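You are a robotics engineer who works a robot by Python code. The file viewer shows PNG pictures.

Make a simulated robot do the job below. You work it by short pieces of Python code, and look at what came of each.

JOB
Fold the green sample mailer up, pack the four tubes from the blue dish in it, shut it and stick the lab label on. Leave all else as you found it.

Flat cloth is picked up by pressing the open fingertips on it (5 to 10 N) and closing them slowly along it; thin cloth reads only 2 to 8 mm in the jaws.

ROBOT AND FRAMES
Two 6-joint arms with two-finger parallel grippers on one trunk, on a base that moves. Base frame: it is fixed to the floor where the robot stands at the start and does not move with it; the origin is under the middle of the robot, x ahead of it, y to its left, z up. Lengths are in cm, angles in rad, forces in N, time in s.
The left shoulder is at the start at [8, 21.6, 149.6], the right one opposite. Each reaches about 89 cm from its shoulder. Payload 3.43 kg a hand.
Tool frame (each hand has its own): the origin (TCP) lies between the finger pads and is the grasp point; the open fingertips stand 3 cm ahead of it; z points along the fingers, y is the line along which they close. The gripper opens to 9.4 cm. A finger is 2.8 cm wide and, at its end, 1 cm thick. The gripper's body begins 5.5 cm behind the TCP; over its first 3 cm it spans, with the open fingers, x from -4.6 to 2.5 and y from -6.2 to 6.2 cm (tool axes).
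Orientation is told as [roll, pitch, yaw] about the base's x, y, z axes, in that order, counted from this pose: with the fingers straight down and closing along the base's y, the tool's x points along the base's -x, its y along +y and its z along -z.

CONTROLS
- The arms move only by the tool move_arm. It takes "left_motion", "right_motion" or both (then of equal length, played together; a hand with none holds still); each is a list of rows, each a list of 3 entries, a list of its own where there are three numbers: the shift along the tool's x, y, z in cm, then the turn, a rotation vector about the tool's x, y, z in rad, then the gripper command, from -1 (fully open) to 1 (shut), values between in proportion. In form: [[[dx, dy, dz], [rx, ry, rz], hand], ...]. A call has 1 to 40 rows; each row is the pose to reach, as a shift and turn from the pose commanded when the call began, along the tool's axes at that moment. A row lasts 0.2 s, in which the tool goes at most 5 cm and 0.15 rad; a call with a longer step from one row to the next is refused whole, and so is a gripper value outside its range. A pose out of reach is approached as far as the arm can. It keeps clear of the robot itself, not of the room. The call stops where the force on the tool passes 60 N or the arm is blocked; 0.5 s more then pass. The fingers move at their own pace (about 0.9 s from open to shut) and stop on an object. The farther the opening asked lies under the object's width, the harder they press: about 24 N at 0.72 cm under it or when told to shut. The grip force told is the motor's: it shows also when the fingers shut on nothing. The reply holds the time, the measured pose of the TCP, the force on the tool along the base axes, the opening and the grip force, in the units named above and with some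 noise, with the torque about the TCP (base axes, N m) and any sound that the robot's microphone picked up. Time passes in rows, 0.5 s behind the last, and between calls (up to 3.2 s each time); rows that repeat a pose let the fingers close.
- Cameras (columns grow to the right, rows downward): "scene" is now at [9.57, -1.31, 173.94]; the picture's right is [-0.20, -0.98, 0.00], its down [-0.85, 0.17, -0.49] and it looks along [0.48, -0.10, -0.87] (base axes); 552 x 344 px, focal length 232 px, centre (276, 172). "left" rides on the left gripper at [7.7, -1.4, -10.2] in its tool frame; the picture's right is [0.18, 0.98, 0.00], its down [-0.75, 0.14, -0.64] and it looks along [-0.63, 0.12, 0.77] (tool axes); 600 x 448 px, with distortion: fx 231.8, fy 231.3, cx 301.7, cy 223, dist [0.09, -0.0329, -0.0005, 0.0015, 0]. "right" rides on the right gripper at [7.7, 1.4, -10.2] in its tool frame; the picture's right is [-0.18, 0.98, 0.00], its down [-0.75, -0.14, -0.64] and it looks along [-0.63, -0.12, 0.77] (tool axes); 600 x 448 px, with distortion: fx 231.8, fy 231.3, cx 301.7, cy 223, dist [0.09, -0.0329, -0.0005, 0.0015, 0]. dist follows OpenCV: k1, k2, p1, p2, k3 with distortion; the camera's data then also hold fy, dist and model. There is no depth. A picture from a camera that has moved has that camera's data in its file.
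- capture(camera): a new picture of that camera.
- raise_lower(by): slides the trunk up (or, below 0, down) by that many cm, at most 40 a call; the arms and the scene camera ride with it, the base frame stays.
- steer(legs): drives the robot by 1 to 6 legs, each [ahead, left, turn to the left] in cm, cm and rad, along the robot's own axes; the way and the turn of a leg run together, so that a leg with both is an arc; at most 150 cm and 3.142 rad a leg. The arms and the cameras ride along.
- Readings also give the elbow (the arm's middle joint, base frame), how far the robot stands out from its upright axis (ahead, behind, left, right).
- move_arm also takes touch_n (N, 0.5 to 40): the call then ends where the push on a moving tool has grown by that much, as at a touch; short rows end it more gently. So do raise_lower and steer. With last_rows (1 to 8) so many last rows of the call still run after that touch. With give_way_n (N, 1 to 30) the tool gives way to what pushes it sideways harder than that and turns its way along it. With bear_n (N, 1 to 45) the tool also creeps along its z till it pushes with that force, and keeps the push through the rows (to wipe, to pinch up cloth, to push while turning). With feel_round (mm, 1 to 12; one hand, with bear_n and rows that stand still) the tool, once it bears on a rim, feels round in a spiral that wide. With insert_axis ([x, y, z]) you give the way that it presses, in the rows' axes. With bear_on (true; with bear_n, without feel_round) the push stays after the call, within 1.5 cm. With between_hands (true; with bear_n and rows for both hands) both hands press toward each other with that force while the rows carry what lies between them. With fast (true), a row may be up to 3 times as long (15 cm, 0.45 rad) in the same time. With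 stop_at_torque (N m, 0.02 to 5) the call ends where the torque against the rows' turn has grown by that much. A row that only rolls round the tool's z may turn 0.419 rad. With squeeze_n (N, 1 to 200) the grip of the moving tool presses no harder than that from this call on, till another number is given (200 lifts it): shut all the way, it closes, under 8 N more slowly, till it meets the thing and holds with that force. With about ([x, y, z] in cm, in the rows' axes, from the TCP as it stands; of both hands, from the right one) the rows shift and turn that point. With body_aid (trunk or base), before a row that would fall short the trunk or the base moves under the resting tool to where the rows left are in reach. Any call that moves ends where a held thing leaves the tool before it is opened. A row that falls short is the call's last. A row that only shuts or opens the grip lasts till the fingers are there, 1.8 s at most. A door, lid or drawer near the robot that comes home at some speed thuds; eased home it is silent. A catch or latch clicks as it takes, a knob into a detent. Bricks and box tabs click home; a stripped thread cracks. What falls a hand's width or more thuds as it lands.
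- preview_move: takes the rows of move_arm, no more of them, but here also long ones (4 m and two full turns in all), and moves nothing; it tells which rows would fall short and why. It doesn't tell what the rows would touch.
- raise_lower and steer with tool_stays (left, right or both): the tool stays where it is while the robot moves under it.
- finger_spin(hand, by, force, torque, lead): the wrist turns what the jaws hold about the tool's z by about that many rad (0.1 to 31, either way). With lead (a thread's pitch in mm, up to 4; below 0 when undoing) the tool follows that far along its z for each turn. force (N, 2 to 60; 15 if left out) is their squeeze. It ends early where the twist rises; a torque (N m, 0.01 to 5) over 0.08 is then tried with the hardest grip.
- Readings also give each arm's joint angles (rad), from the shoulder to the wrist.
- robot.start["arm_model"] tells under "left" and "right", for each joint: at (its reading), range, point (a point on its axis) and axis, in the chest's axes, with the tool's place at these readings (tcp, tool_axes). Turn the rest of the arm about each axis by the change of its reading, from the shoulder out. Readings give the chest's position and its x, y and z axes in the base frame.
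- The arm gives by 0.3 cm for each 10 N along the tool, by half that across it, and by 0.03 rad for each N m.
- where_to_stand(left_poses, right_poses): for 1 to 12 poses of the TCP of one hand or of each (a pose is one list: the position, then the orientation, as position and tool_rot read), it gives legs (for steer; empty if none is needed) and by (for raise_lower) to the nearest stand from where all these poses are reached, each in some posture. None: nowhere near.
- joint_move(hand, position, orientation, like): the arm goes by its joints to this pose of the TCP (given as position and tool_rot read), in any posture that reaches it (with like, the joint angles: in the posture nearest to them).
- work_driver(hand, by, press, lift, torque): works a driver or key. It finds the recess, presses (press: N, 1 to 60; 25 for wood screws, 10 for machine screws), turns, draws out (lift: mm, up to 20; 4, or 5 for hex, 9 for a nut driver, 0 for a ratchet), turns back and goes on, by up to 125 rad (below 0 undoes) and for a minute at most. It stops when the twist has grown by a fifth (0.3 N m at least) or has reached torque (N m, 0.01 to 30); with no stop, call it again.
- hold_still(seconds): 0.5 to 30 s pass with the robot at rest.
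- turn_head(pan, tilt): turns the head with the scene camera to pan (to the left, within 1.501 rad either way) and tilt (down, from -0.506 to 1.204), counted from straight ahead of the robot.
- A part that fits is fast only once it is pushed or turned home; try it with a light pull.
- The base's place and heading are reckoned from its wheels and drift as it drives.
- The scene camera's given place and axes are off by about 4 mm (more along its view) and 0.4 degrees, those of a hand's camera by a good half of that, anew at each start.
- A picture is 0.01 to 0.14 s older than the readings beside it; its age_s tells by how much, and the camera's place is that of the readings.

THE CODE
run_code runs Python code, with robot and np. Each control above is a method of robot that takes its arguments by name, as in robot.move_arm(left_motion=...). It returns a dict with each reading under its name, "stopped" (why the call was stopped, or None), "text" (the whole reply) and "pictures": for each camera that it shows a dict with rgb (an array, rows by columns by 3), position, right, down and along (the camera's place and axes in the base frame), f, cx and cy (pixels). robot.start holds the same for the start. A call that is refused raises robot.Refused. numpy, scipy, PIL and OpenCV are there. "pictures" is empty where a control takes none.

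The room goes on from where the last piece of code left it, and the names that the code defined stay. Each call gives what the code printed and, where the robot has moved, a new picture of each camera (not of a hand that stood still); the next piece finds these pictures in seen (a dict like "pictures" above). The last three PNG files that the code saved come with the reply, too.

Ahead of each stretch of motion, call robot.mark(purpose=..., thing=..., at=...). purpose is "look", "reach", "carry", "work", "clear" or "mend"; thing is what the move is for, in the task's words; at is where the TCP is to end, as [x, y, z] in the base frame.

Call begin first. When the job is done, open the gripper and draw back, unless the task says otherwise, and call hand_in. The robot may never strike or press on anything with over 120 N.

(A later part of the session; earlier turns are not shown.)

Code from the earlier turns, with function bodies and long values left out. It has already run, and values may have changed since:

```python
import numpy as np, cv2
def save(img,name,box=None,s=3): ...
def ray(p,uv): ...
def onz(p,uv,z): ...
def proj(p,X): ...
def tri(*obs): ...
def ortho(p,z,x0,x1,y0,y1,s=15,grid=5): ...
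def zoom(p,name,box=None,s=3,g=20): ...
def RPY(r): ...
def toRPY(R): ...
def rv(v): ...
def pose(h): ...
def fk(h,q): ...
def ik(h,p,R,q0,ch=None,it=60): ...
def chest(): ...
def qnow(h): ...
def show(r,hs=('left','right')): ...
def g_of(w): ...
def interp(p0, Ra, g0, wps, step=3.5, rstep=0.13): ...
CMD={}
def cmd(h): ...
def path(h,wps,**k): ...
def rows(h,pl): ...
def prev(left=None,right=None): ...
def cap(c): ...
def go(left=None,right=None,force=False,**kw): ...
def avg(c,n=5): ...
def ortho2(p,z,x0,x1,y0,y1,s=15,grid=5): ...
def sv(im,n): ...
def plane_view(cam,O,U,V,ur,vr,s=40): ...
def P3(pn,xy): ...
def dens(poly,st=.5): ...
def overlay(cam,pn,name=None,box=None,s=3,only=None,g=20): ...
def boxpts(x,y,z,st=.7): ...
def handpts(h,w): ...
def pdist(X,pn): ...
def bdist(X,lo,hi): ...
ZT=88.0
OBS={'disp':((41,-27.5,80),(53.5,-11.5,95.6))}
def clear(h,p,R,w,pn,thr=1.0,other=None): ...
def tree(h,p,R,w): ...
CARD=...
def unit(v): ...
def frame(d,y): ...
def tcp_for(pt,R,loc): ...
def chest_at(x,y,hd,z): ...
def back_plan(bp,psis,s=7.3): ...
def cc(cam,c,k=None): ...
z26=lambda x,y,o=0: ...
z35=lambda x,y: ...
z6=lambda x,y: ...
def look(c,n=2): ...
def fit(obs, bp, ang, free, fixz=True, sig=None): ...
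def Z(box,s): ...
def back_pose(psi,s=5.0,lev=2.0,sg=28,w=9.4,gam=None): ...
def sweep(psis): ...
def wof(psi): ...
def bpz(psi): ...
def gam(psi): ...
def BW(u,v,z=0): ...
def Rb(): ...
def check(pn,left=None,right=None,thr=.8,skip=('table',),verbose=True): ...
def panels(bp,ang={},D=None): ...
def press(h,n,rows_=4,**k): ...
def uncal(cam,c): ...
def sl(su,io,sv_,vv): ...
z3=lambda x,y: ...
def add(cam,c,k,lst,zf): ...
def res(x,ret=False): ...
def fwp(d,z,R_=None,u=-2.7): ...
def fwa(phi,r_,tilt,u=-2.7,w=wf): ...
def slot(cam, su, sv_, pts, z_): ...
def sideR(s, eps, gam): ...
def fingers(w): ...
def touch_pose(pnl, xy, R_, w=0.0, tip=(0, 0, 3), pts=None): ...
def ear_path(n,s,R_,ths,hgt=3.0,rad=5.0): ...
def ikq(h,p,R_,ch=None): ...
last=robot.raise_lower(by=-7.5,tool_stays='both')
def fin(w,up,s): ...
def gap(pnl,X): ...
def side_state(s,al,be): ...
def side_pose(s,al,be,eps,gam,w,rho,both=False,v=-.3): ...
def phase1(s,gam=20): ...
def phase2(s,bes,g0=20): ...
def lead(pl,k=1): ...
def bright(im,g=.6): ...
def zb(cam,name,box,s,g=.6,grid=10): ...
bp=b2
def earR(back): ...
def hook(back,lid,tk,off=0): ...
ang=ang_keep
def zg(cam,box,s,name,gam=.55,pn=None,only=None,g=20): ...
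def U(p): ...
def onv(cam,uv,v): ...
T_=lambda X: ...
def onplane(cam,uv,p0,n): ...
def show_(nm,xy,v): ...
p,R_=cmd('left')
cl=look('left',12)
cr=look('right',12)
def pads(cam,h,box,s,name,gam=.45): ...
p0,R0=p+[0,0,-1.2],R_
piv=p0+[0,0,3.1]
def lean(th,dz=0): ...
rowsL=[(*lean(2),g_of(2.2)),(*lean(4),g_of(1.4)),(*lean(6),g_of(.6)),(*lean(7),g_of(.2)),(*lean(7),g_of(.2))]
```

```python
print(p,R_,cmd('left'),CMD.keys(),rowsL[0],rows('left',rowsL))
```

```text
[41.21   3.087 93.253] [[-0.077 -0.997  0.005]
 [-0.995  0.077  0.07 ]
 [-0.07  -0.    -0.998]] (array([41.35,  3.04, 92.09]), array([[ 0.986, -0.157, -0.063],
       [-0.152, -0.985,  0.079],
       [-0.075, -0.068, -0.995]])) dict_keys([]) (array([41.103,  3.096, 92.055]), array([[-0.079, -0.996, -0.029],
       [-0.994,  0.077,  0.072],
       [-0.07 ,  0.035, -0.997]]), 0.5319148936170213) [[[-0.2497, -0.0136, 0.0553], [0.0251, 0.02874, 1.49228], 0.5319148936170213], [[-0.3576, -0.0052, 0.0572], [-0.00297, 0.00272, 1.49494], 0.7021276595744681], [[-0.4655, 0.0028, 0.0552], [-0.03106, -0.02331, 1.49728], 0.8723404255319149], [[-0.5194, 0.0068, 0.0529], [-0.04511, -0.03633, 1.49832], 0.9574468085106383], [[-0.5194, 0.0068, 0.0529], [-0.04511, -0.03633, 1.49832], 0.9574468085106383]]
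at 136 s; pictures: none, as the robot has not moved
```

```python
R0=np.diag([-1.,1,-1])
import types
def gl(f,seen=None):
    names=set()
    def rec(co):
        names.update(co.co_names)
        for k in co.co_consts:
            if isinstance(k,types.CodeType):rec(k)
    rec(f.__code__);return {n for n in names if n in globals() and not callable(globals()[n]) and not isinstance(globals()[n],types.ModuleType)}
used={}
for n,f in list(globals().items()):
    if isinstance(f,types.FunctionType) and f.__globals__ is globals():
        for k in gl(f): used.setdefault(k,[]).append(n)
print(used)
print(pose('left'))
```

```text
{'R0': ['RPY', 'toRPY', 'lean'], 'last': ['pose', 'chest', 'qnow', '_go', 'check', 'pads'], 'JI': ['fk', 'qnow'], 'T': ['fk', 'ik', 'chest', 'interp', 'rows', 'U', 'P3', 'clear', 'tree', 'cc', 'back_pose', 'press', 'uncal', 'touch_pose', 'side_pose', 'T_'], 'AM': ['fk'], 'LIM': ['ik'], 'r_': ['ik', 'handpts', 'res', 'f', 'fit', 'check', 'fingers'], 'CMD': ['cmd', '_go', 'press'], 'GR': ['path', '_go', 'press'], 'robot': ['go', 'prev', 'cap', '_go'], 'HIST': ['_go'], 'DIM': ['panels', 'back_plan', '_pan', 'hook'], 'c_': ['P3', 'touch_pose', 'gap'], 'OBS': ['clear', 'check'], 'ZT': ['clear', 'check'], 'CARD': ['clear', 'check'], 'CAL': ['cc', 'uncal'], 'G0': ['res'], 'ob': ['res', 'add'], 'names': ['res'], 'gk': ['res'], 'x': ['fit'], 'bp': ['back_pose', 'BW', 'Rb', 'ear_path', 'side_state', 'earR', 'hook'], 'Rfw': ['fwp'], 'B': ['fwp', 'fwa'], 'Hf': ['fwp'], 'locf': ['fwp'], 'wf': ['fwp'], 'A': ['slot'], 'so': ['slot'], 'v1': ['slot'], 'v0': ['slot'], 'si': ['slot'], 'ang': ['ear_path', 'side_state', 'earR', 'hook'], 'wk': ['hook'], 'Rk': ['hook'], 'RL': ['T_'], 'pL': ['T_'], 'vv': ['show_'], 'cl': ['show_'], 'p0': ['lean'], 'piv': ['lean']}
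(array([41.35,  3.04, 92.09]), array([[-0.081, -0.997,  0.005],
       [-0.994,  0.081,  0.068],
       [-0.068,  0.   , -0.998]]))
at 136 s; pictures: none, as the robot has not moved
```

```python
pw,Rw=p+[0,0,-1.2],R_
piv=pw+[0,0,3.1]
def lean(th,dz=0):
    Q=rv(Rb()[:,1]*np.radians(th));return piv+Q@(pw-piv)+[0,0,dz],Q@Rw
rowsL=[(*lean(2),g_of(2.2)),(*lean(4),g_of(1.4)),(*lean(6),g_of(.6)),(*lean(7),g_of(.2)),(*lean(7),g_of(.2))]
print(np.abs(np.array([x[1] for x in rows('left',rowsL)])).max())
robot.mark(purpose="mend",thing="green sample mailer (left tabs into their slots)",at=np.round(rowsL[-1][0],1).tolist())
r=go(rowsL)
cl=look('left',6);cr=look('right',6)
zg(cl,(255,15,385,185),6,'a.png',gam=.5)
zg(cr,(340,120,490,210),8,'b.png')
```

```text
0.12214
t 137.2 stopped None base [57.89, -57.09, 1.559] chest [57.59, -57.2, 134.29]
left [40.73, 3.04, 92.02] [0.097, -0.069, 1.486] F [0.8, -1.3, 0.3] T [-0.25, -1.0, -0.02] w 1.52 g 24.2 q [-0.11, 0.478, 0.0, 1.482, -0.103, -1.892, 0.009]
>> left joints allow a turn about the tool's z of: [2.967, -2.967]
at 137 s; pictures: scene, left, a.png, b.png
```

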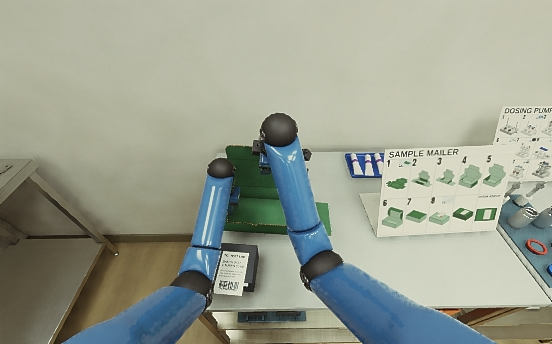

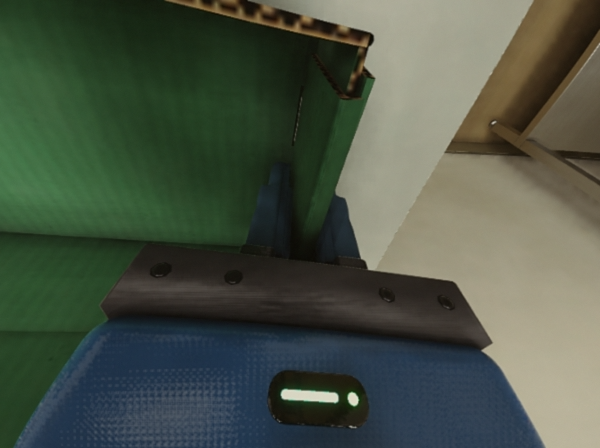

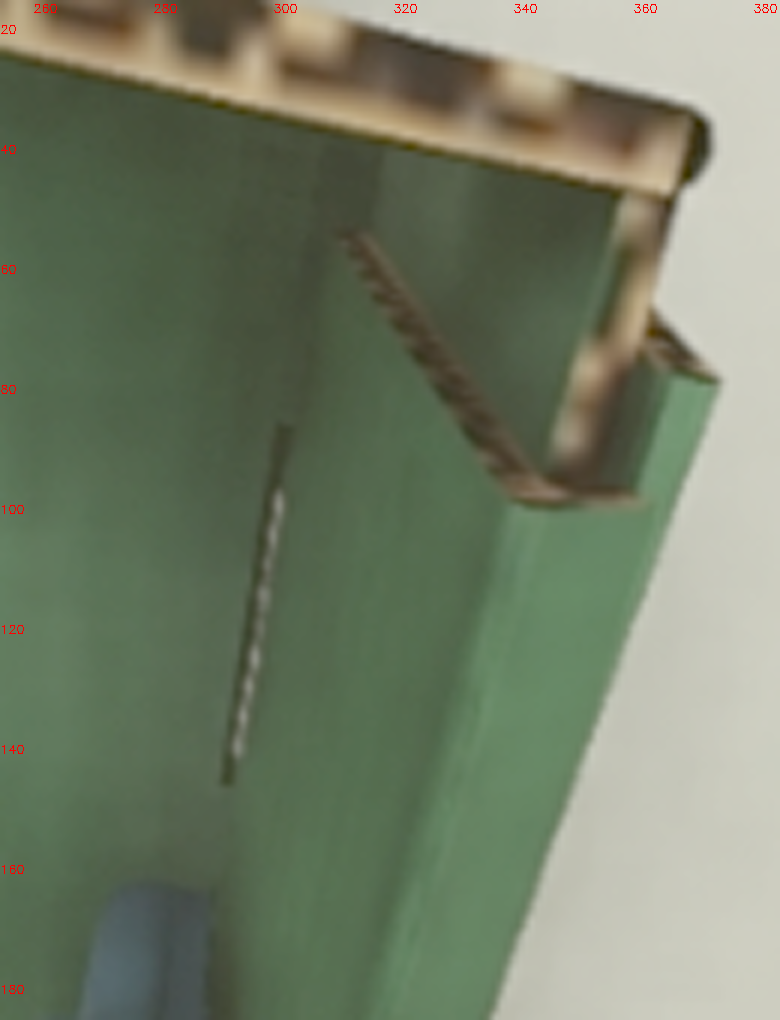

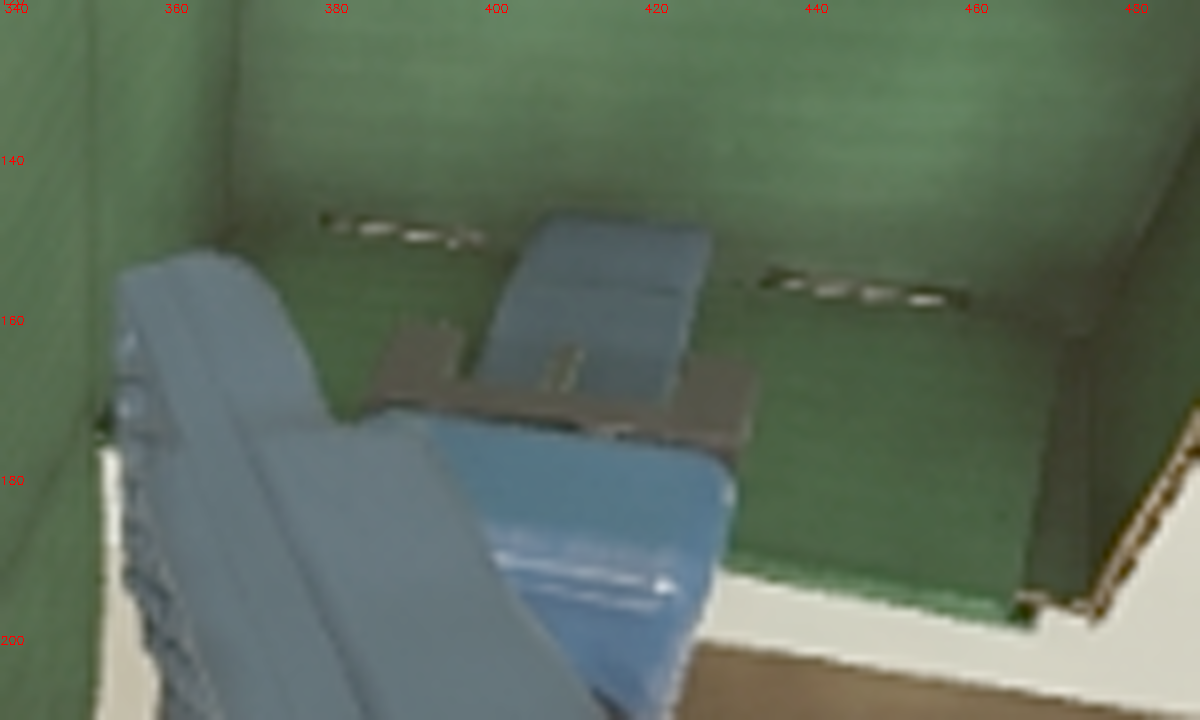

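```python
CMD['left']=lean(7)
rowsL=[(*lean(th,-d),g_of(.2)) for th,d in ((7,.5),(7,1.0),(6.5,1.4),(6,1.75),(5.3,2.05),(4.6,2.3),(4,2.5),(3.5,2.65))]
robot.mark(purpose="mend",thing="green sample mailer (left tabs into their slots)",at=np.round(lean(3.5,-.5)[0],1).tolist())
r=go(rowsL)
CMD['left']=rowsL[-1][:2]
cl=look('left',6);cr=look('right',6)
zg(cl,(255,15,385,185),6,'a.png',gam=.5)
zg(cr,(340,120,490,210),8,'b.png')
```

```text
!! left off by [-0.2   0.06  2.06]
t 138.9 stopped None base [57.88, -57.09, 1.559] chest [57.71, -57.74, 134.11]
left [40.82, 3.16, 91.47] [0.037, -0.088, 1.488] F [-5.5, -1.7, 39.7] T [-0.22, -0.92, -0.13] w 1.39 g 24.4 q [-0.087, 0.476, 0.0, 1.459, -0.038, -1.854, 0.009]
>> left joints allow a turn about the tool's z of: [2.967, -2.967]
at 139 s; pictures: scene, right, left, a.png, b.png
```

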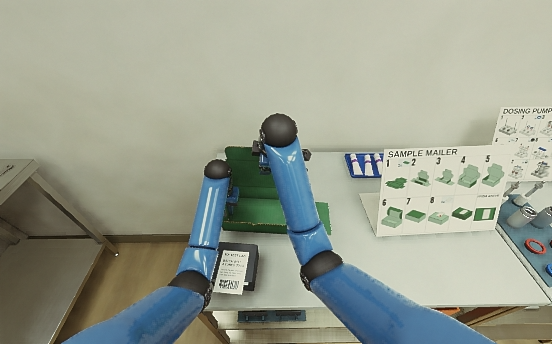

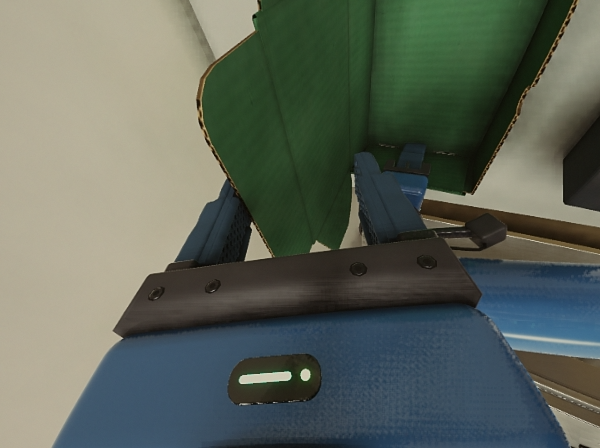

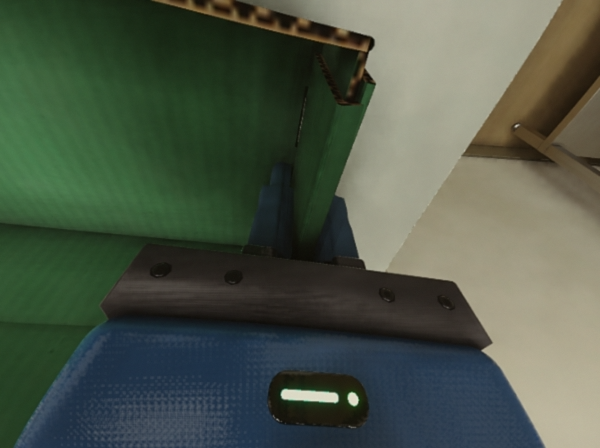

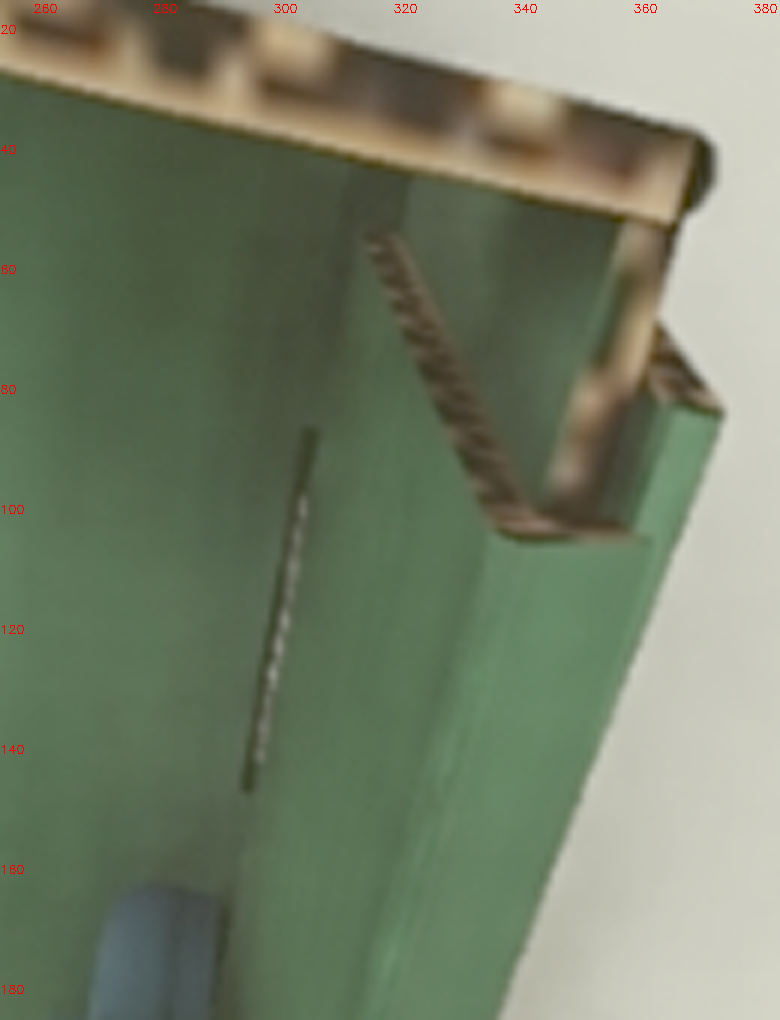

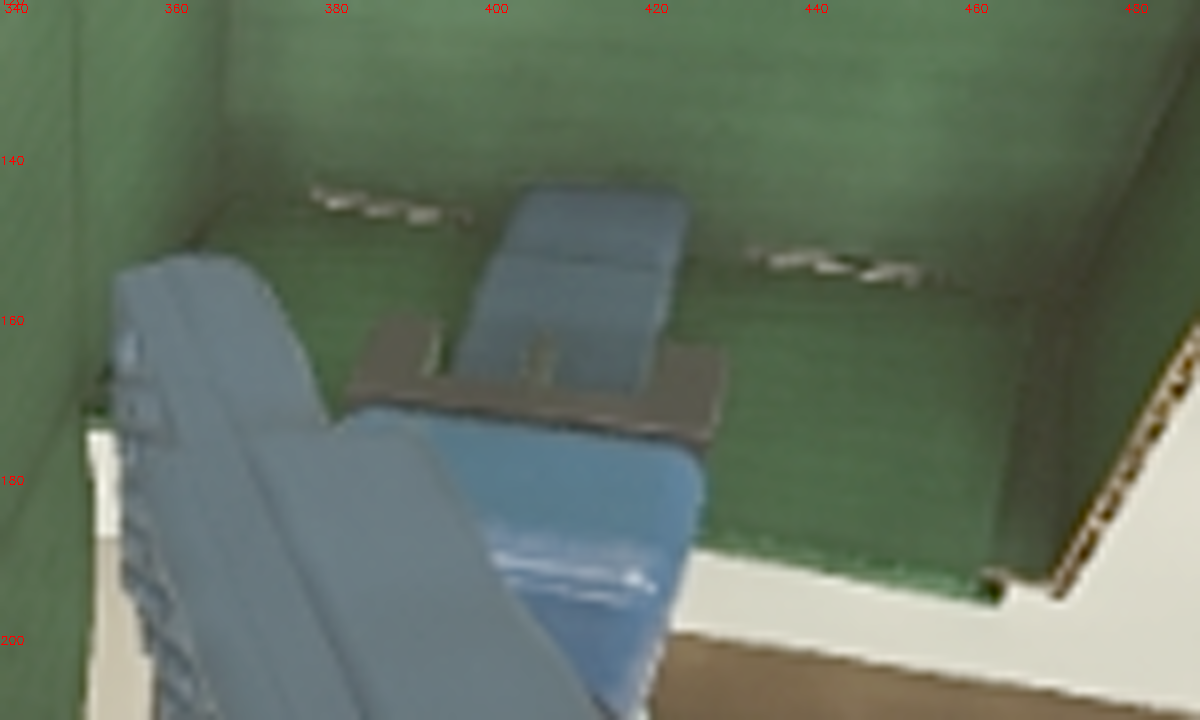

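```python
pm,Rm=pose('left')
Aloc=np.array([1.4,-.7,3]);Bloc=np.array([2.5,0,-5.5])
print('A',U(pm+Rm@Aloc).round(2),'B',U(pm+Rm@Bloc).round(2),'tcp',U(pm).round(2))
def rock(phi,th=2,s=-1):
    ph=np.radians(phi)
    return Rb()@rv([0,-s*np.radians(th),0])@frame([0,np.sin(ph),-np.cos(ph)],[-1,0,0])
print(rock(4,0).round(3),Rw.round(3))
uw=-11.35   # wall middle
vA=U(pm+Rm@Aloc)[1]
plan=[];vB=None
for phi in (5,9,13,17,21,24,27,30,32):
    Q=rock(phi);Ql=Rb().T@Q
    a_,b_=Ql@Aloc,Ql@Bloc;c0=Ql@np.array([0,0,1.6])
    zA=.08-.4-a_[2];zB=7.05-.75-b_[2]
    if phi<=21: v_=vA-a_[1];vB=v_+b_[1]
    else: v_=vB-b_[1]
    z_=max(zA,zB)
    plan.append((BW(uw-c0[0],v_,z_),Q,1.0))
    print(phi,'tip',(np.array([uw-c0[0],v_,z_])+a_).round(2),'rail',(np.array([uw-c0[0],v_,z_])+b_).round(2))
pn=panels(bp,dict(ang,oL=90,sL=90,iL=90,front=84))
check({k:v for k,v in pn.items() if k in('front','lid','dL','back')},left=[(e[0]+[0,0,.6],e[1],g_of(1.35)) for e in plan],thr=1.0)
prev(plan)
```

```text
A [-11.    -1.6    0.11] B [-11.4   -3.44   8.51] tcp [-11.58  -0.47   3.25]
[[-0.077 -0.997  0.005]
 [-0.995  0.077  0.07 ]
 [-0.07   0.    -0.998]] [[-0.077 -0.997  0.005]
 [-0.995  0.077  0.07 ]
 [-0.07  -0.    -0.998]]
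5 tip [-10.7   -1.6   -0.32] rail [-11.11  -3.44   8.07]
9 tip [-10.71  -1.6   -0.32] rail [-11.12  -4.02   7.92]
13 tip [-10.71  -1.6   -0.32] rail [-11.13  -4.58   7.73]
17 tip [-10.71  -1.6   -0.32] rail [-11.14  -5.14   7.51]
21 tip [-10.71  -1.6   -0.32] rail [-11.15  -5.67   7.24]
24 tip [-10.71  -1.21  -0.32] rail [-11.16  -5.67   7.02]
27 tip [-10.72  -0.83  -0.32] rail [-11.17  -5.67   6.77]
30 tip [-10.72  -0.47  -0.32] rail [-11.18  -5.67   6.51]
32 tip [-10.72  -0.23  -0.32] rail [-11.19  -5.67   6.33]
0 left [41.1  3.1 91.6] ['f+/table 0.5', 'f-/table 0.5']
1 left [41.1  2.9 91.7] ['f+/table 0.5', 'f-/table 0.5']
2 left [41.1  2.7 91.8] ['f+/table 0.5', 'f-/table 0.5']
3 left [41.1  2.5 91.8] ['f+/table 0.5', 'f-/table 0.5', 'cam/disp 2.0']
4 left [41.   2.2 91.8] ['f+/table 0.5', 'f-/table 0.5', 'cam/disp 0.9']
5 left [41.1  2.5 91.8] ['f+/table 0.5', 'f-/table 0.5', 'cam/disp 0.3']
6 left [41.1  2.7 91.8] ['f+/table 0.5', 'f-/table 0.5', 'cam/disp 0.2']
7 left [41.1  2.8 91.8] ['f+/table 0.5', 'f-/table 0.5', 'cam/disp 0.0']
8 left [41.1  3.  91.8] ['f+/table 0.5', 'f-/table 0.5', 'cam/disp 0.0']
n 9 {'left': array([-0.1 ,  0.21,  1.78, -0.05, -1.44,  0.02])}
9 rows: every row is in reach
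at 139 s; pictures: scene
```

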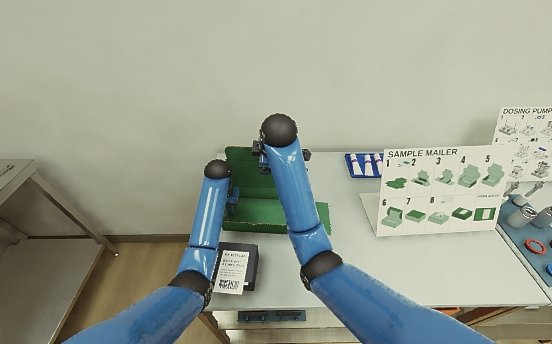

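```python
cr=look('right',6);cs=look('scene',6)
def boxedges(lo,hi,n=12):
    P_=[]
    for ax in range(3):
        o=[i for i in range(3) if i!=ax]
        for a in (0,1):
            for b in (0,1):
                for t in np.linspace(0,1,n):
                    q=np.zeros(3);q[ax]=lo[ax]+t*(hi[ax]-lo[ax]);q[o[0]]=(lo,hi)[a][o[0]];q[o[1]]=(lo,hi)[b][o[1]];P_.append(q)
    return np.array(P_)
def dots(cam,X,box,s,name,gam=.7,g=20):
    c=dict(cam);c['rgb']=(255*(cam['rgb']/255.)**gam).clip(0,255).astype(np.uint8)
    im=overlay(c,{},None,box=box,s=s,g=g)
    for u,v in (proj(cam,X) if len(X) else []):
        if abs(u)<3000 and abs(v)<3000: cv2.circle(im,(int((u-box[0]+.5)*s),int((v-box[1]+.5)*s)),2,(255,0,255),-1)
    sv(im,name)
X=np.r_[boxedges((6.2,-3.6,-13.2),(10.6,.8,-9.2))@Rm.T+pm,boxedges((-2.5,-6.2,-7),(2.5,6.2,-5.5))@Rm.T+pm,boxedges((41,-27.5,88),(53.5,-11.5,95.6),30)]
dots(cr,X,(350,90,600,290),5,'a.png')
dots(cs,X[-360:],(195,225,275,305),12,'b.png',gam=.55)
```

```text
at 139 s; pictures: a.png, b.png
```

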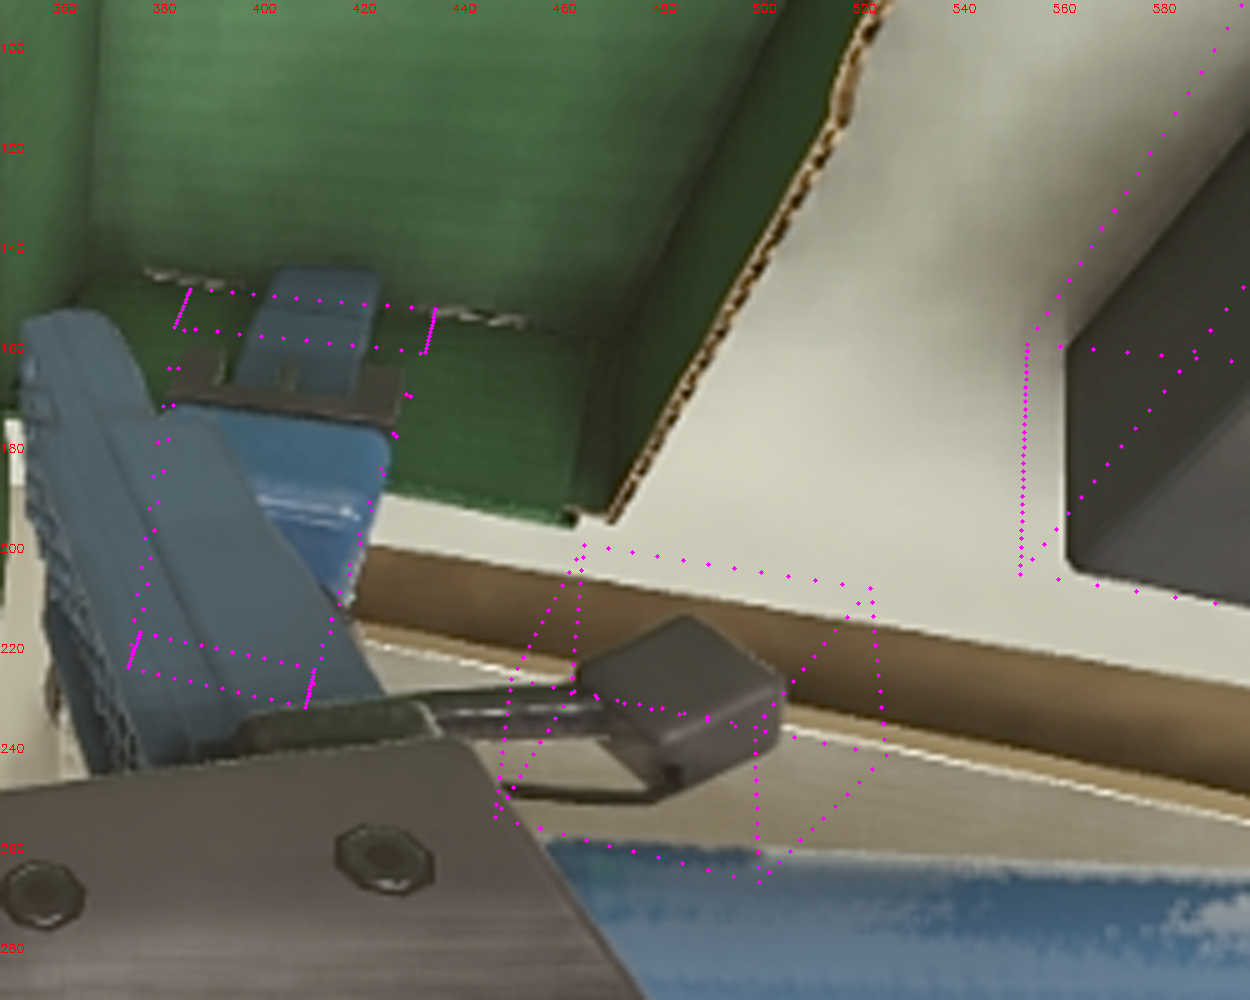

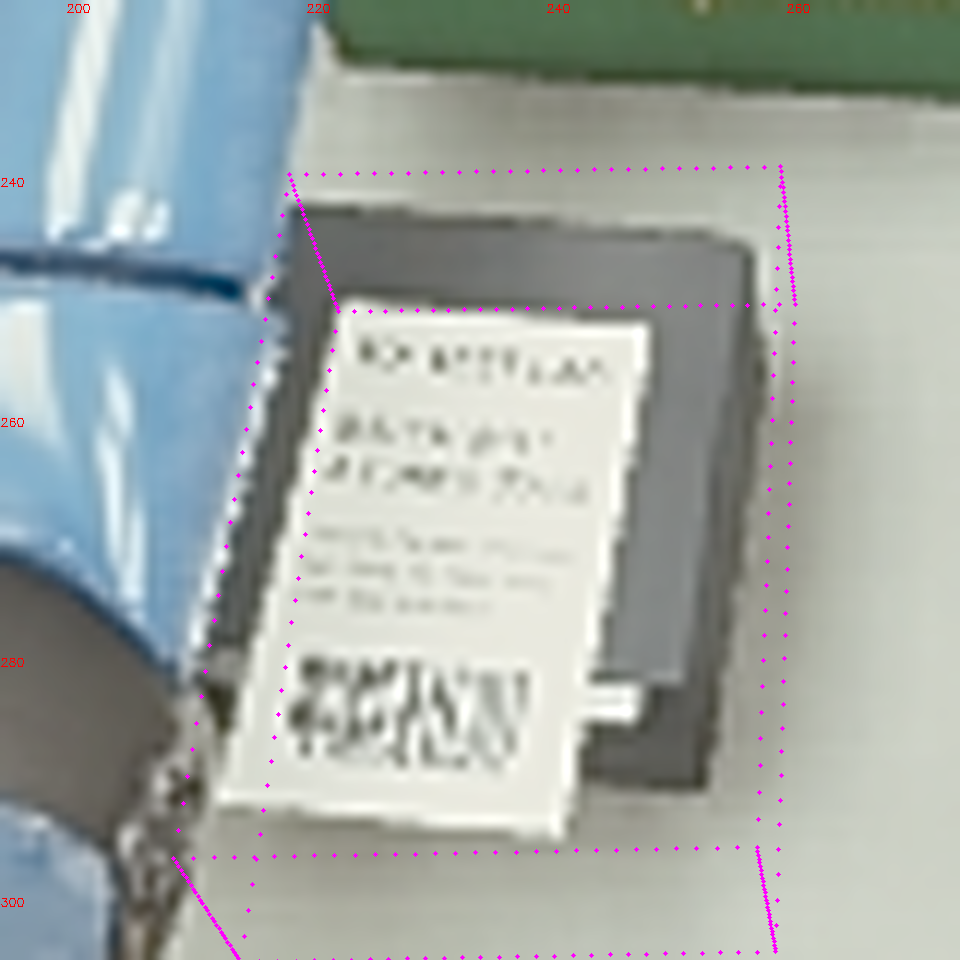

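```python
Bloc=np.array([2.25,0,-5.5]);plan=[]
for phi,pre in ((5,1.1),(6,.45),(10,.4),(14,.4),(18,.4),(21,.4),(24,.4),(27,.4),(30,.4),(33,.4)):
    Q=rock(phi);Ql=Rb().T@Q
    a_,b_=Ql@Aloc,Ql@Bloc;c0=Ql@np.array([0,0,1.6])
    zA=.08-pre-a_[2];zB=7.05-.8-b_[2]
    if phi<=21: v_=vA-a_[1];vB=v_+b_[1]
    else: v_=vB-b_[1]
    plan.append((BW(uw-c0[0],v_,max(zA,zB)),Q,1.0))
robot.mark(purpose="mend",thing="green sample mailer (left strip pressed flat, tabs into slots)",at=np.round(plan[-1][0]+[0,0,.7],1).tolist())
r=go(plan,squeeze_n=6)
CMD['left']=plan[-1][:2]
pm,Rm=pose('left');print('A',U(pm+Rm@Aloc).round(2),'B',U(pm+Rm@Bloc).round(2))
cl=look('left',6);cr=look('right',6)
zg(cl,(235,60,425,280),5,'a.png',gam=.5)
zg(cr,(340,120,560,240),6,'b.png')
```

```text
!! left off by [-0.15 -0.14  0.52]
t 141.2 stopped None base [57.88, -57.1, 1.559] chest [57.71, -57.37, 134.26]
left [40.94, 2.91, 91.72] [0.035, -0.553, 1.48] F [-3.4, -2.7, 13.1] T [-0.95, -0.25, -0.03] w 1.44 g 6.4 q [-0.093, 0.202, 0.0, 1.791, -0.044, -1.445, 0.019]
>> left joints allow a turn about the tool's z of: [2.967, -2.967]
A [-10.85  -0.32   0.19] B [-11.32  -5.51   7.  ]
at 142 s; pictures: scene, left, a.png, b.png
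```

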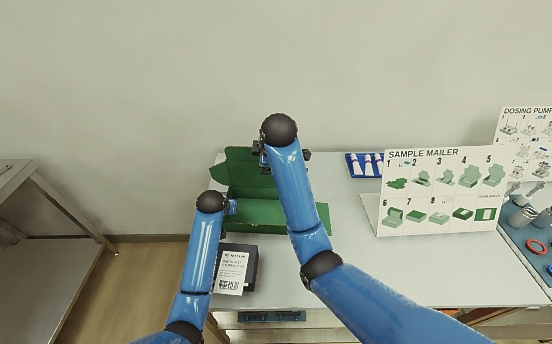

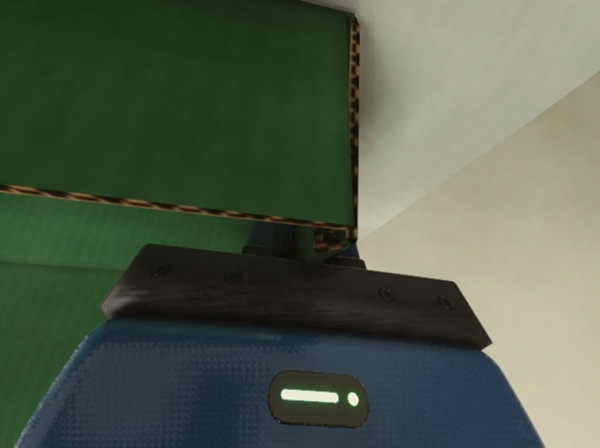

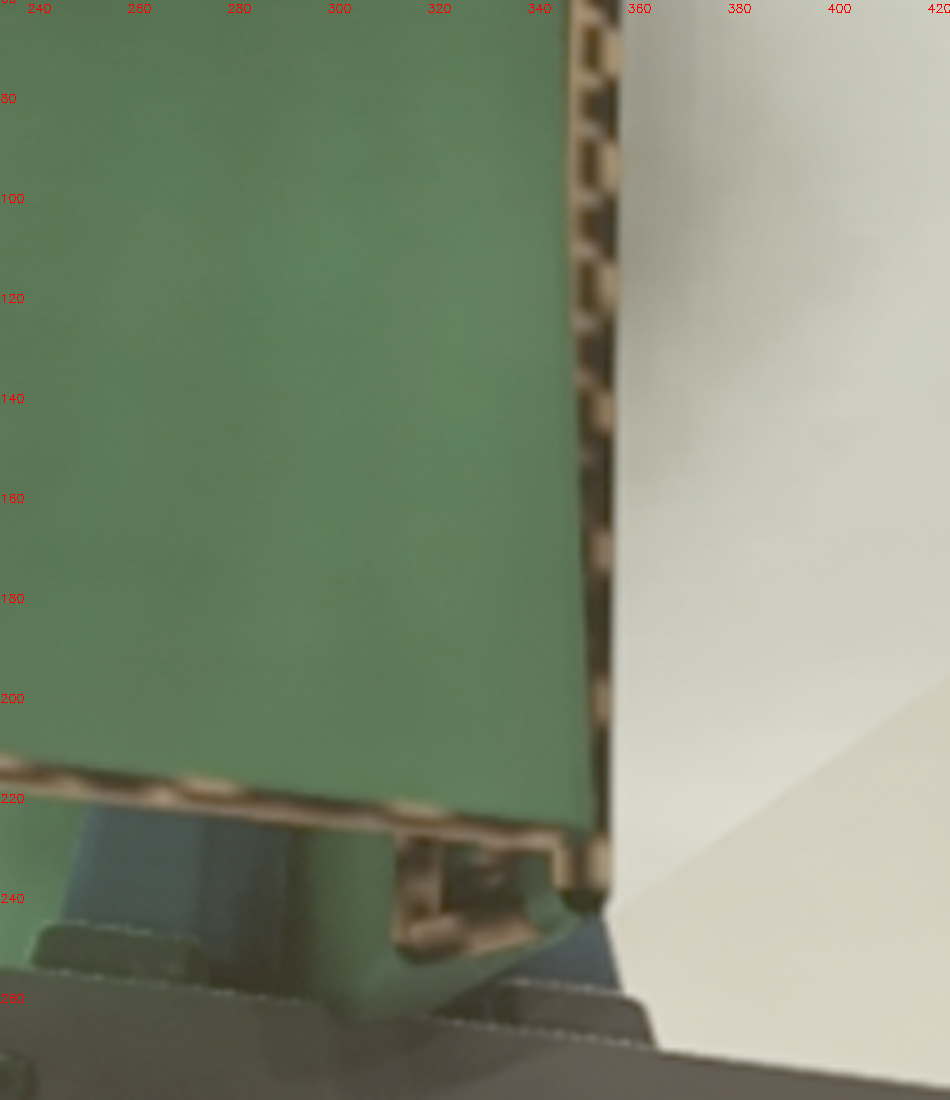

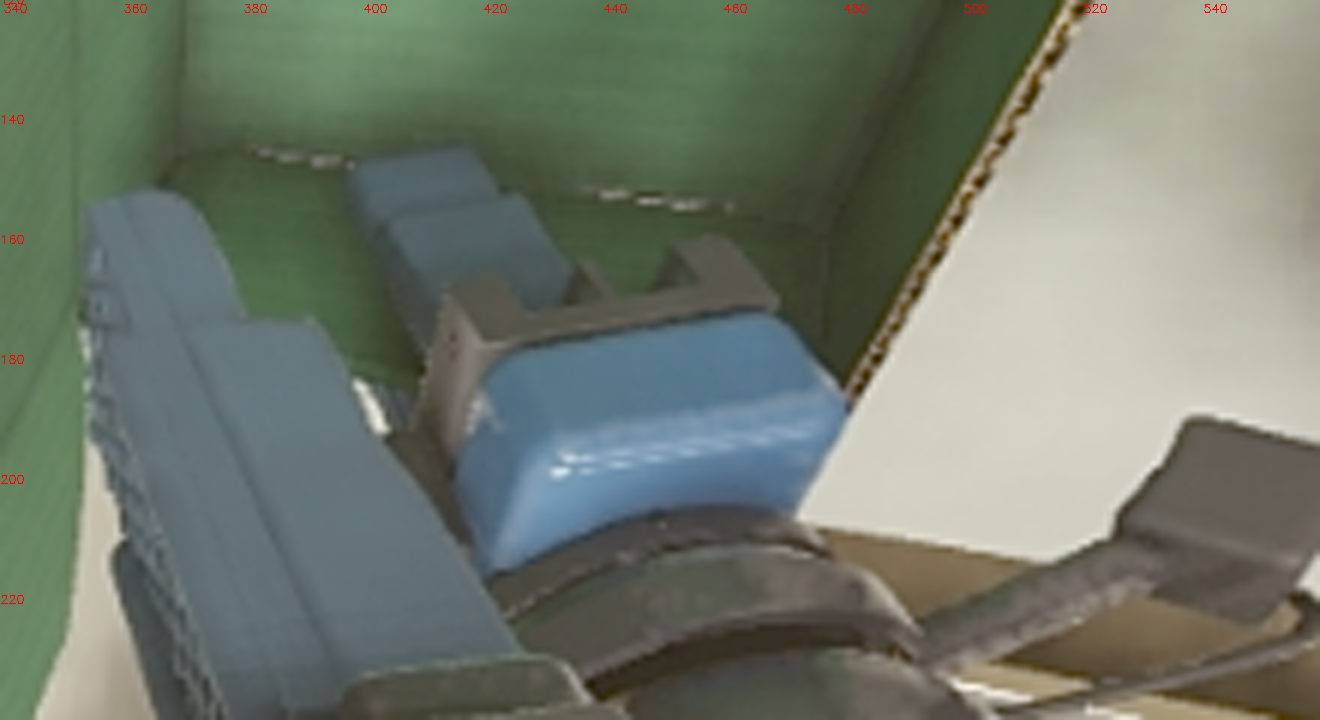

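```python
cl=look('left',16)
zg(cl,(285,205,370,270),14,'a.png',gam=.42,g=10)
a2=dict(ang,oL=90,sL=75,iL=104,front=85)
zg(cl,(255,0,385,280),4,'b.png',gam=.5,pn=panels(bp,a2),only=('oL','sL','iL','efL','front'))
```

```text
at 142 s; pictures: a.png, b.png
```

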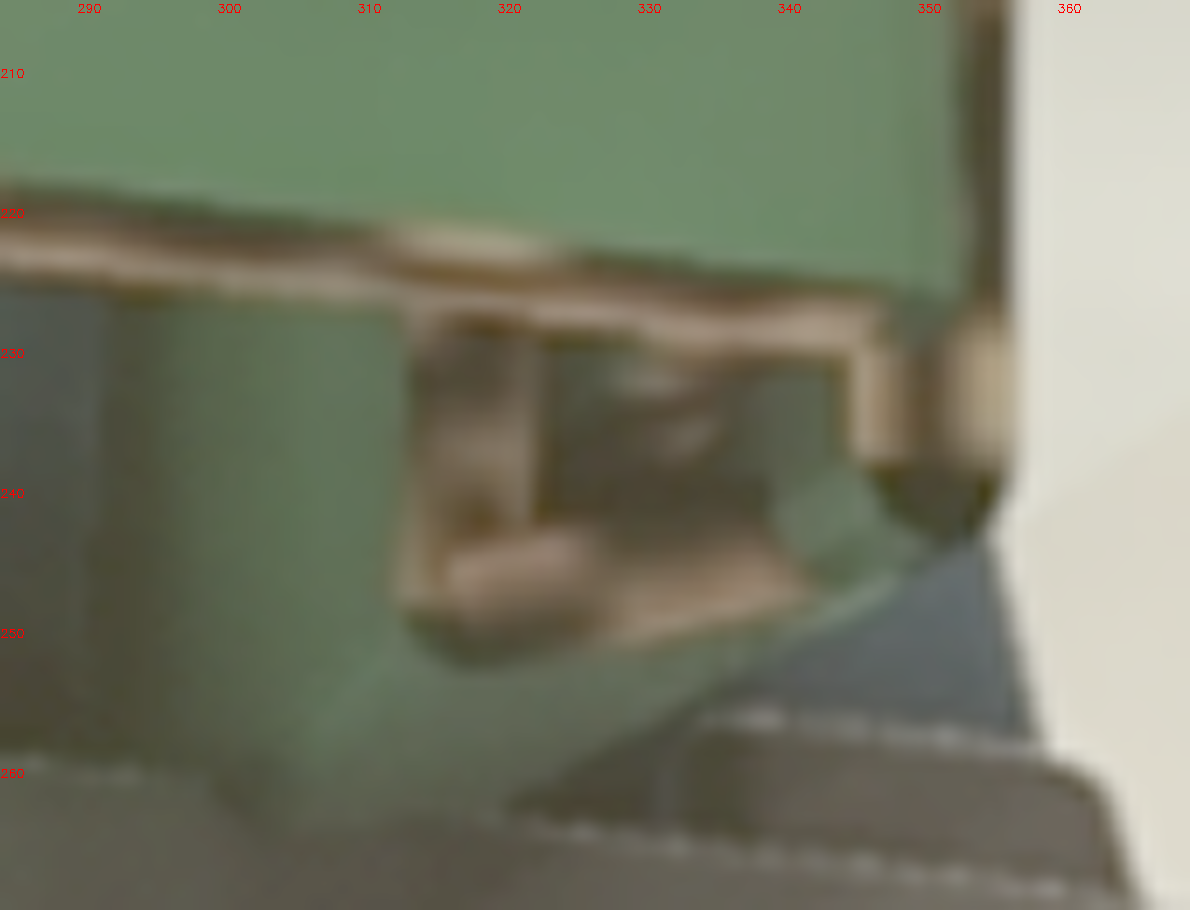

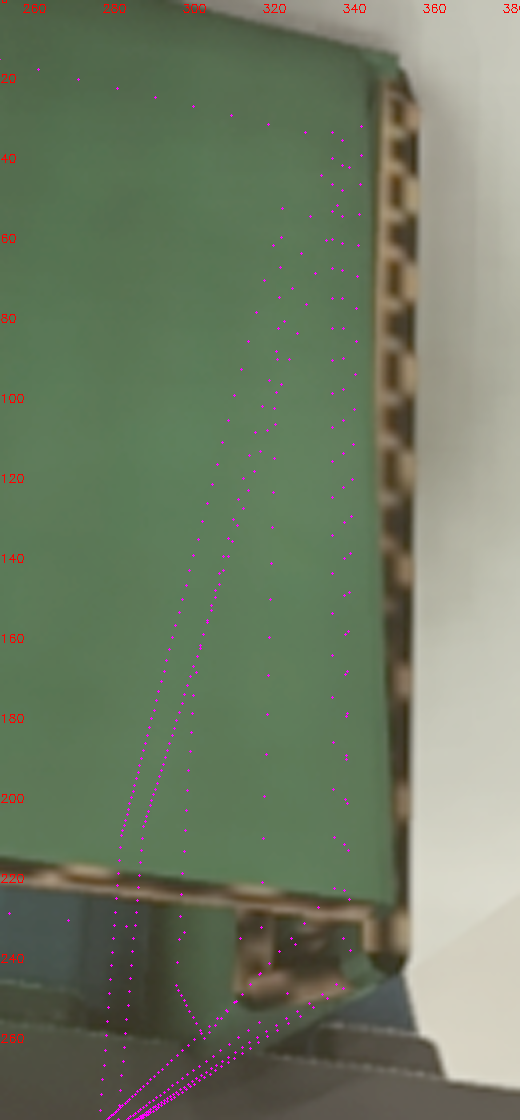

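```python
def railpose(phi,zB,vB_,u=uw,th=2):
    Q=rock(phi,th);Ql=Rb().T@Q;b_=Ql@Bloc;c0=Ql@np.array([0,0,1.6])
    return BW(u-c0[0],vB_-b_[1],zB-b_[2]),Q
plan=[(*railpose(phi,z,vB+dv,uw-du),g_of(w)) for phi,z,dv,du,w in ((33.7,6.05,0,0,2.0),(34.5,5.8,.05,.05,2.0),(35.3,5.5,.1,.1,2.0),(36,5.25,.15,.1,2.0),(36,5.25,.15,.1,.2),(36,5.25,.15,.1,.2))]
r=go(plan,squeeze_n=200)
CMD['left']=plan[-1][:2]
pm,Rm=pose('left');print('A',U(pm+Rm@Aloc).round(2),'B',U(pm+Rm@Bloc).round(2))
cl=look('left',10);cr=look('right',6)
zg(cl,(285,205,370,270),12,'a.png',gam=.42,g=10)
zg(cr,(340,120,600,240),5,'b.png')
```

```text
!! left off by [-0.09 -0.45  1.52]
t 143.9 stopped None base [57.88, -57.09, 1.559] chest [57.8, -57.77, 134.21]
left [40.93, 2.93, 91.86] [0.03, -0.609, 1.486] F [-1.2, -5.1, 31.9] T [-1.55, -0.34, 0.16] w 1.37 g 23.7 q [-0.089, 0.183, 0.0, 1.798, -0.04, -1.377, 0.024]
>> left joints allow a turn about the tool's z of: [2.967, -2.967]
>> heard: click, click
A [-10.84  -0.11   0.36] B [-11.33  -5.68   6.86]
at 144 s; pictures: scene, a.png, b.png
```

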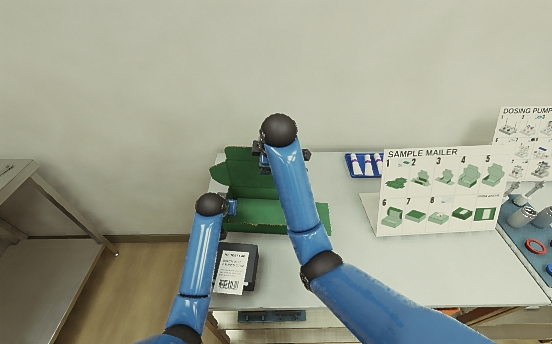

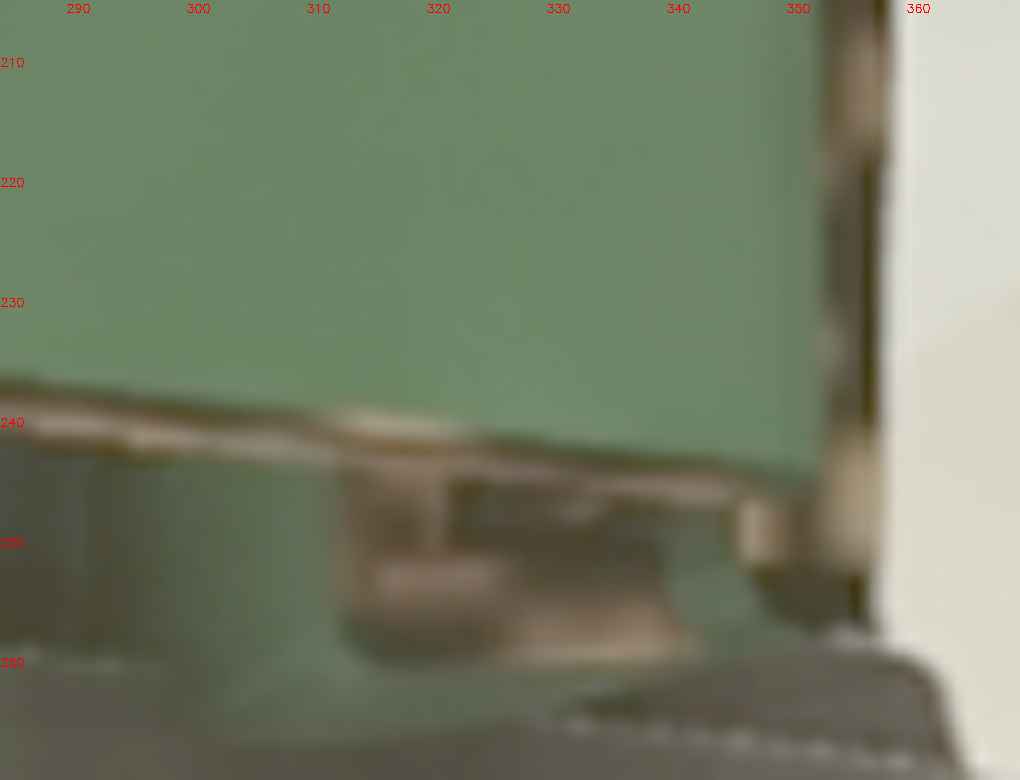

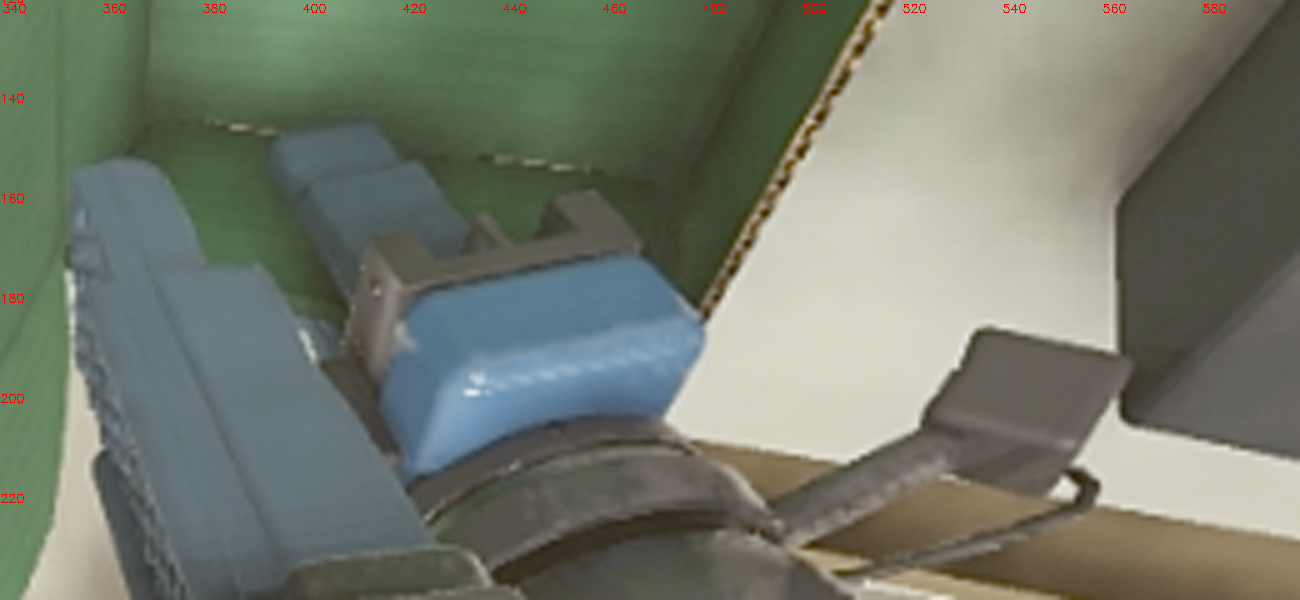

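```python
bp_old=tuple(bp)
pm,Rm=pose('left')
# present estimate of the box from the left hand's grip
yaw0=-0.083
Rb0=rv([0,0,yaw0]);c0_=pm-Rb0@np.array([-11.19,0.25,0]);bp_now=(c0_[0],c0_[1],88.22,yaw0,0,0)
print(bp_now)
ang.update(back=85,lid=0,tuck=0,front=85,oL=90,sL=88,iL=92,efL=90,ebL=90)
def ph1(s,v=1.7,gam=20):
    return [side_pose(s,al,14*min(1,al/20),28,gam,w,rho,v=v) for al,w,rho in ((15,0,4),(24,0,3.9),(34,1,3.8),(44,2.3,3.7),(54,3.6,3.7),(64,5,3.7),(73,6.3,3.7),(81,7.3,3.7),(87,7.6,3.7))]
def ph2(s,bes,v=1.7):
    out=[]
    for be in bes:
        rho=np.interp(be,[20,90,165],[3.7,3.9,4.5]);w=min(7.6,2*rho*np.sin(np.radians(180-be)/2)+.95+.15*be/180)
        out.append(side_pose(s,90,be,max(28,be/2),np.interp(be,[40,150],[20,34]),w,rho,both=70<=be<=170,v=v))
    return out
def keyposes():
    Re=sideR(1,38,22)
    K=ear_path('ebR',1,Re,[0,45,90,134],hgt=3.6)+ear_path('efR',1,Re,[0,60,134])
    a=ph1(1);b=ph2(1,[30,60,90,130,165])
    pre=(a[0][0]+Rb()[:,0]*5+[0,0,-1],a[0][1],1.0)
    return [e[:3] for e in K]+[pre]+[e[:3] for e in a[::2]+b]
def armclear(pts,p,R_):
    arm=np.r_[np.linspace(pts[1],pts[2],10),np.linspace(pts[2],pts[4],10),np.linspace(pts[4],p-R_[:,2]*8,5)]
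    on=(arm[:,0]>26)&(arm[:,1]>-33)
    return pdist(arm,CARD).min(),(arm[on,2].min()-ZT),bdist(arm,*OBS['disp']).min()
for dx,dy,dyaw in ((0,0,0),(-5,2,0),(-5,2,-.15),(-5,4,-.25),(-3,4,-.25),(-6,3,-.1),(-3,5,-.35),(0,5,-.35)):
    Q=rv([0,0,dyaw]);c_=pm+[dx,dy,0]+Q@(c0_-pm);bp=(c_[0],c_[1],88.22,yaw0+dyaw,0,0)
    q=np.array([0,.5,1.2,-.8,-1.3,0]);es=[];cs_=[];qs=[]
    for p_,R_,g in keyposes():
        q,e,pts=ik('right',p_,R_,q);es.append(e);cs_.append(armclear(pts,p_,R_));qs.append(q)
    qs=np.array(qs)
    ql,el,_=ik('left',pm+[dx,dy,0],Q@Rm,qnow('left'))
    fr=P3(panels(bp,ang)['front'],dens(panels(bp,ang)['front'][2],.5))
    print((dx,dy,dyaw),'ik',round(max(es),2),'card/table/disp',np.min(cs_,0).round(1),'q5',qs[:,4].min().round(2),'q3',qs[:,2].min().round(2),'q6',qs[:,5].min().round(2),qs[:,5].max().round(2),'L',round(el,2),'front/disp',bdist(fr,*OBS['disp']).min().round(1))
bp=bp_now
print(qnow('right'))
```

```text
(np.float64(52.060751983614935), np.float64(1.7531566462556996), 88.22, -0.083, 0, 0)
(0, 0, 0) ik 0.01 card/table/disp [ 2.1  6.1 13.4] q5 -1.58 q3 1.29 q6 -0.09 0.48 L 0.0 front/disp 5.2
(-5, 2, 0) ik 0.02 card/table/disp [ 3.7  6.1 11.7] q5 -1.48 q3 1.2 q6 -0.04 0.56 L 0.0 front/disp 6.8
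(-5, 2, -0.15) ik 0.02 card/table/disp [10.2  6.1  8.6] q5 -1.47 q3 1.51 q6 0.09 0.78 L 0.02 front/disp 3.8
(-5, 4, -0.25) ik 0.01 card/table/disp [13.2  6.1  7.5] q5 -1.5 q3 1.61 q6 0.17 0.92 L 0.0 front/disp 3.5
(-3, 4, -0.25) ik 0.01 card/table/disp [11.8  6.1  9. ] q5 -1.5 q3 1.61 q6 0.14 0.88 L 0.0 front/disp 4.2
(-6, 3, -0.1) ik 0.02 card/table/disp [7.9 6.1 9.7] q5 -1.43 q3 1.38 q6 0.07 0.72 L 0.02 front/disp 5.6
(-3, 5, -0.35) ik 0.01 card/table/disp [15.3  6.1  7.4] q5 -1.55 q3 1.7 q6 0.21 1.02 L 0.0 front/disp 2.9
(0, 5, -0.35) ik 0.02 card/table/disp [13.1  6.1  9.4] q5 -1.54 q3 1.72 q6 0.16 0.96 L 0.0 front/disp 4.2
[-0.457  0.684  1.81  -0.087 -1.915 -1.161]
at 144 s; pictures: none, as the robot has not moved
```

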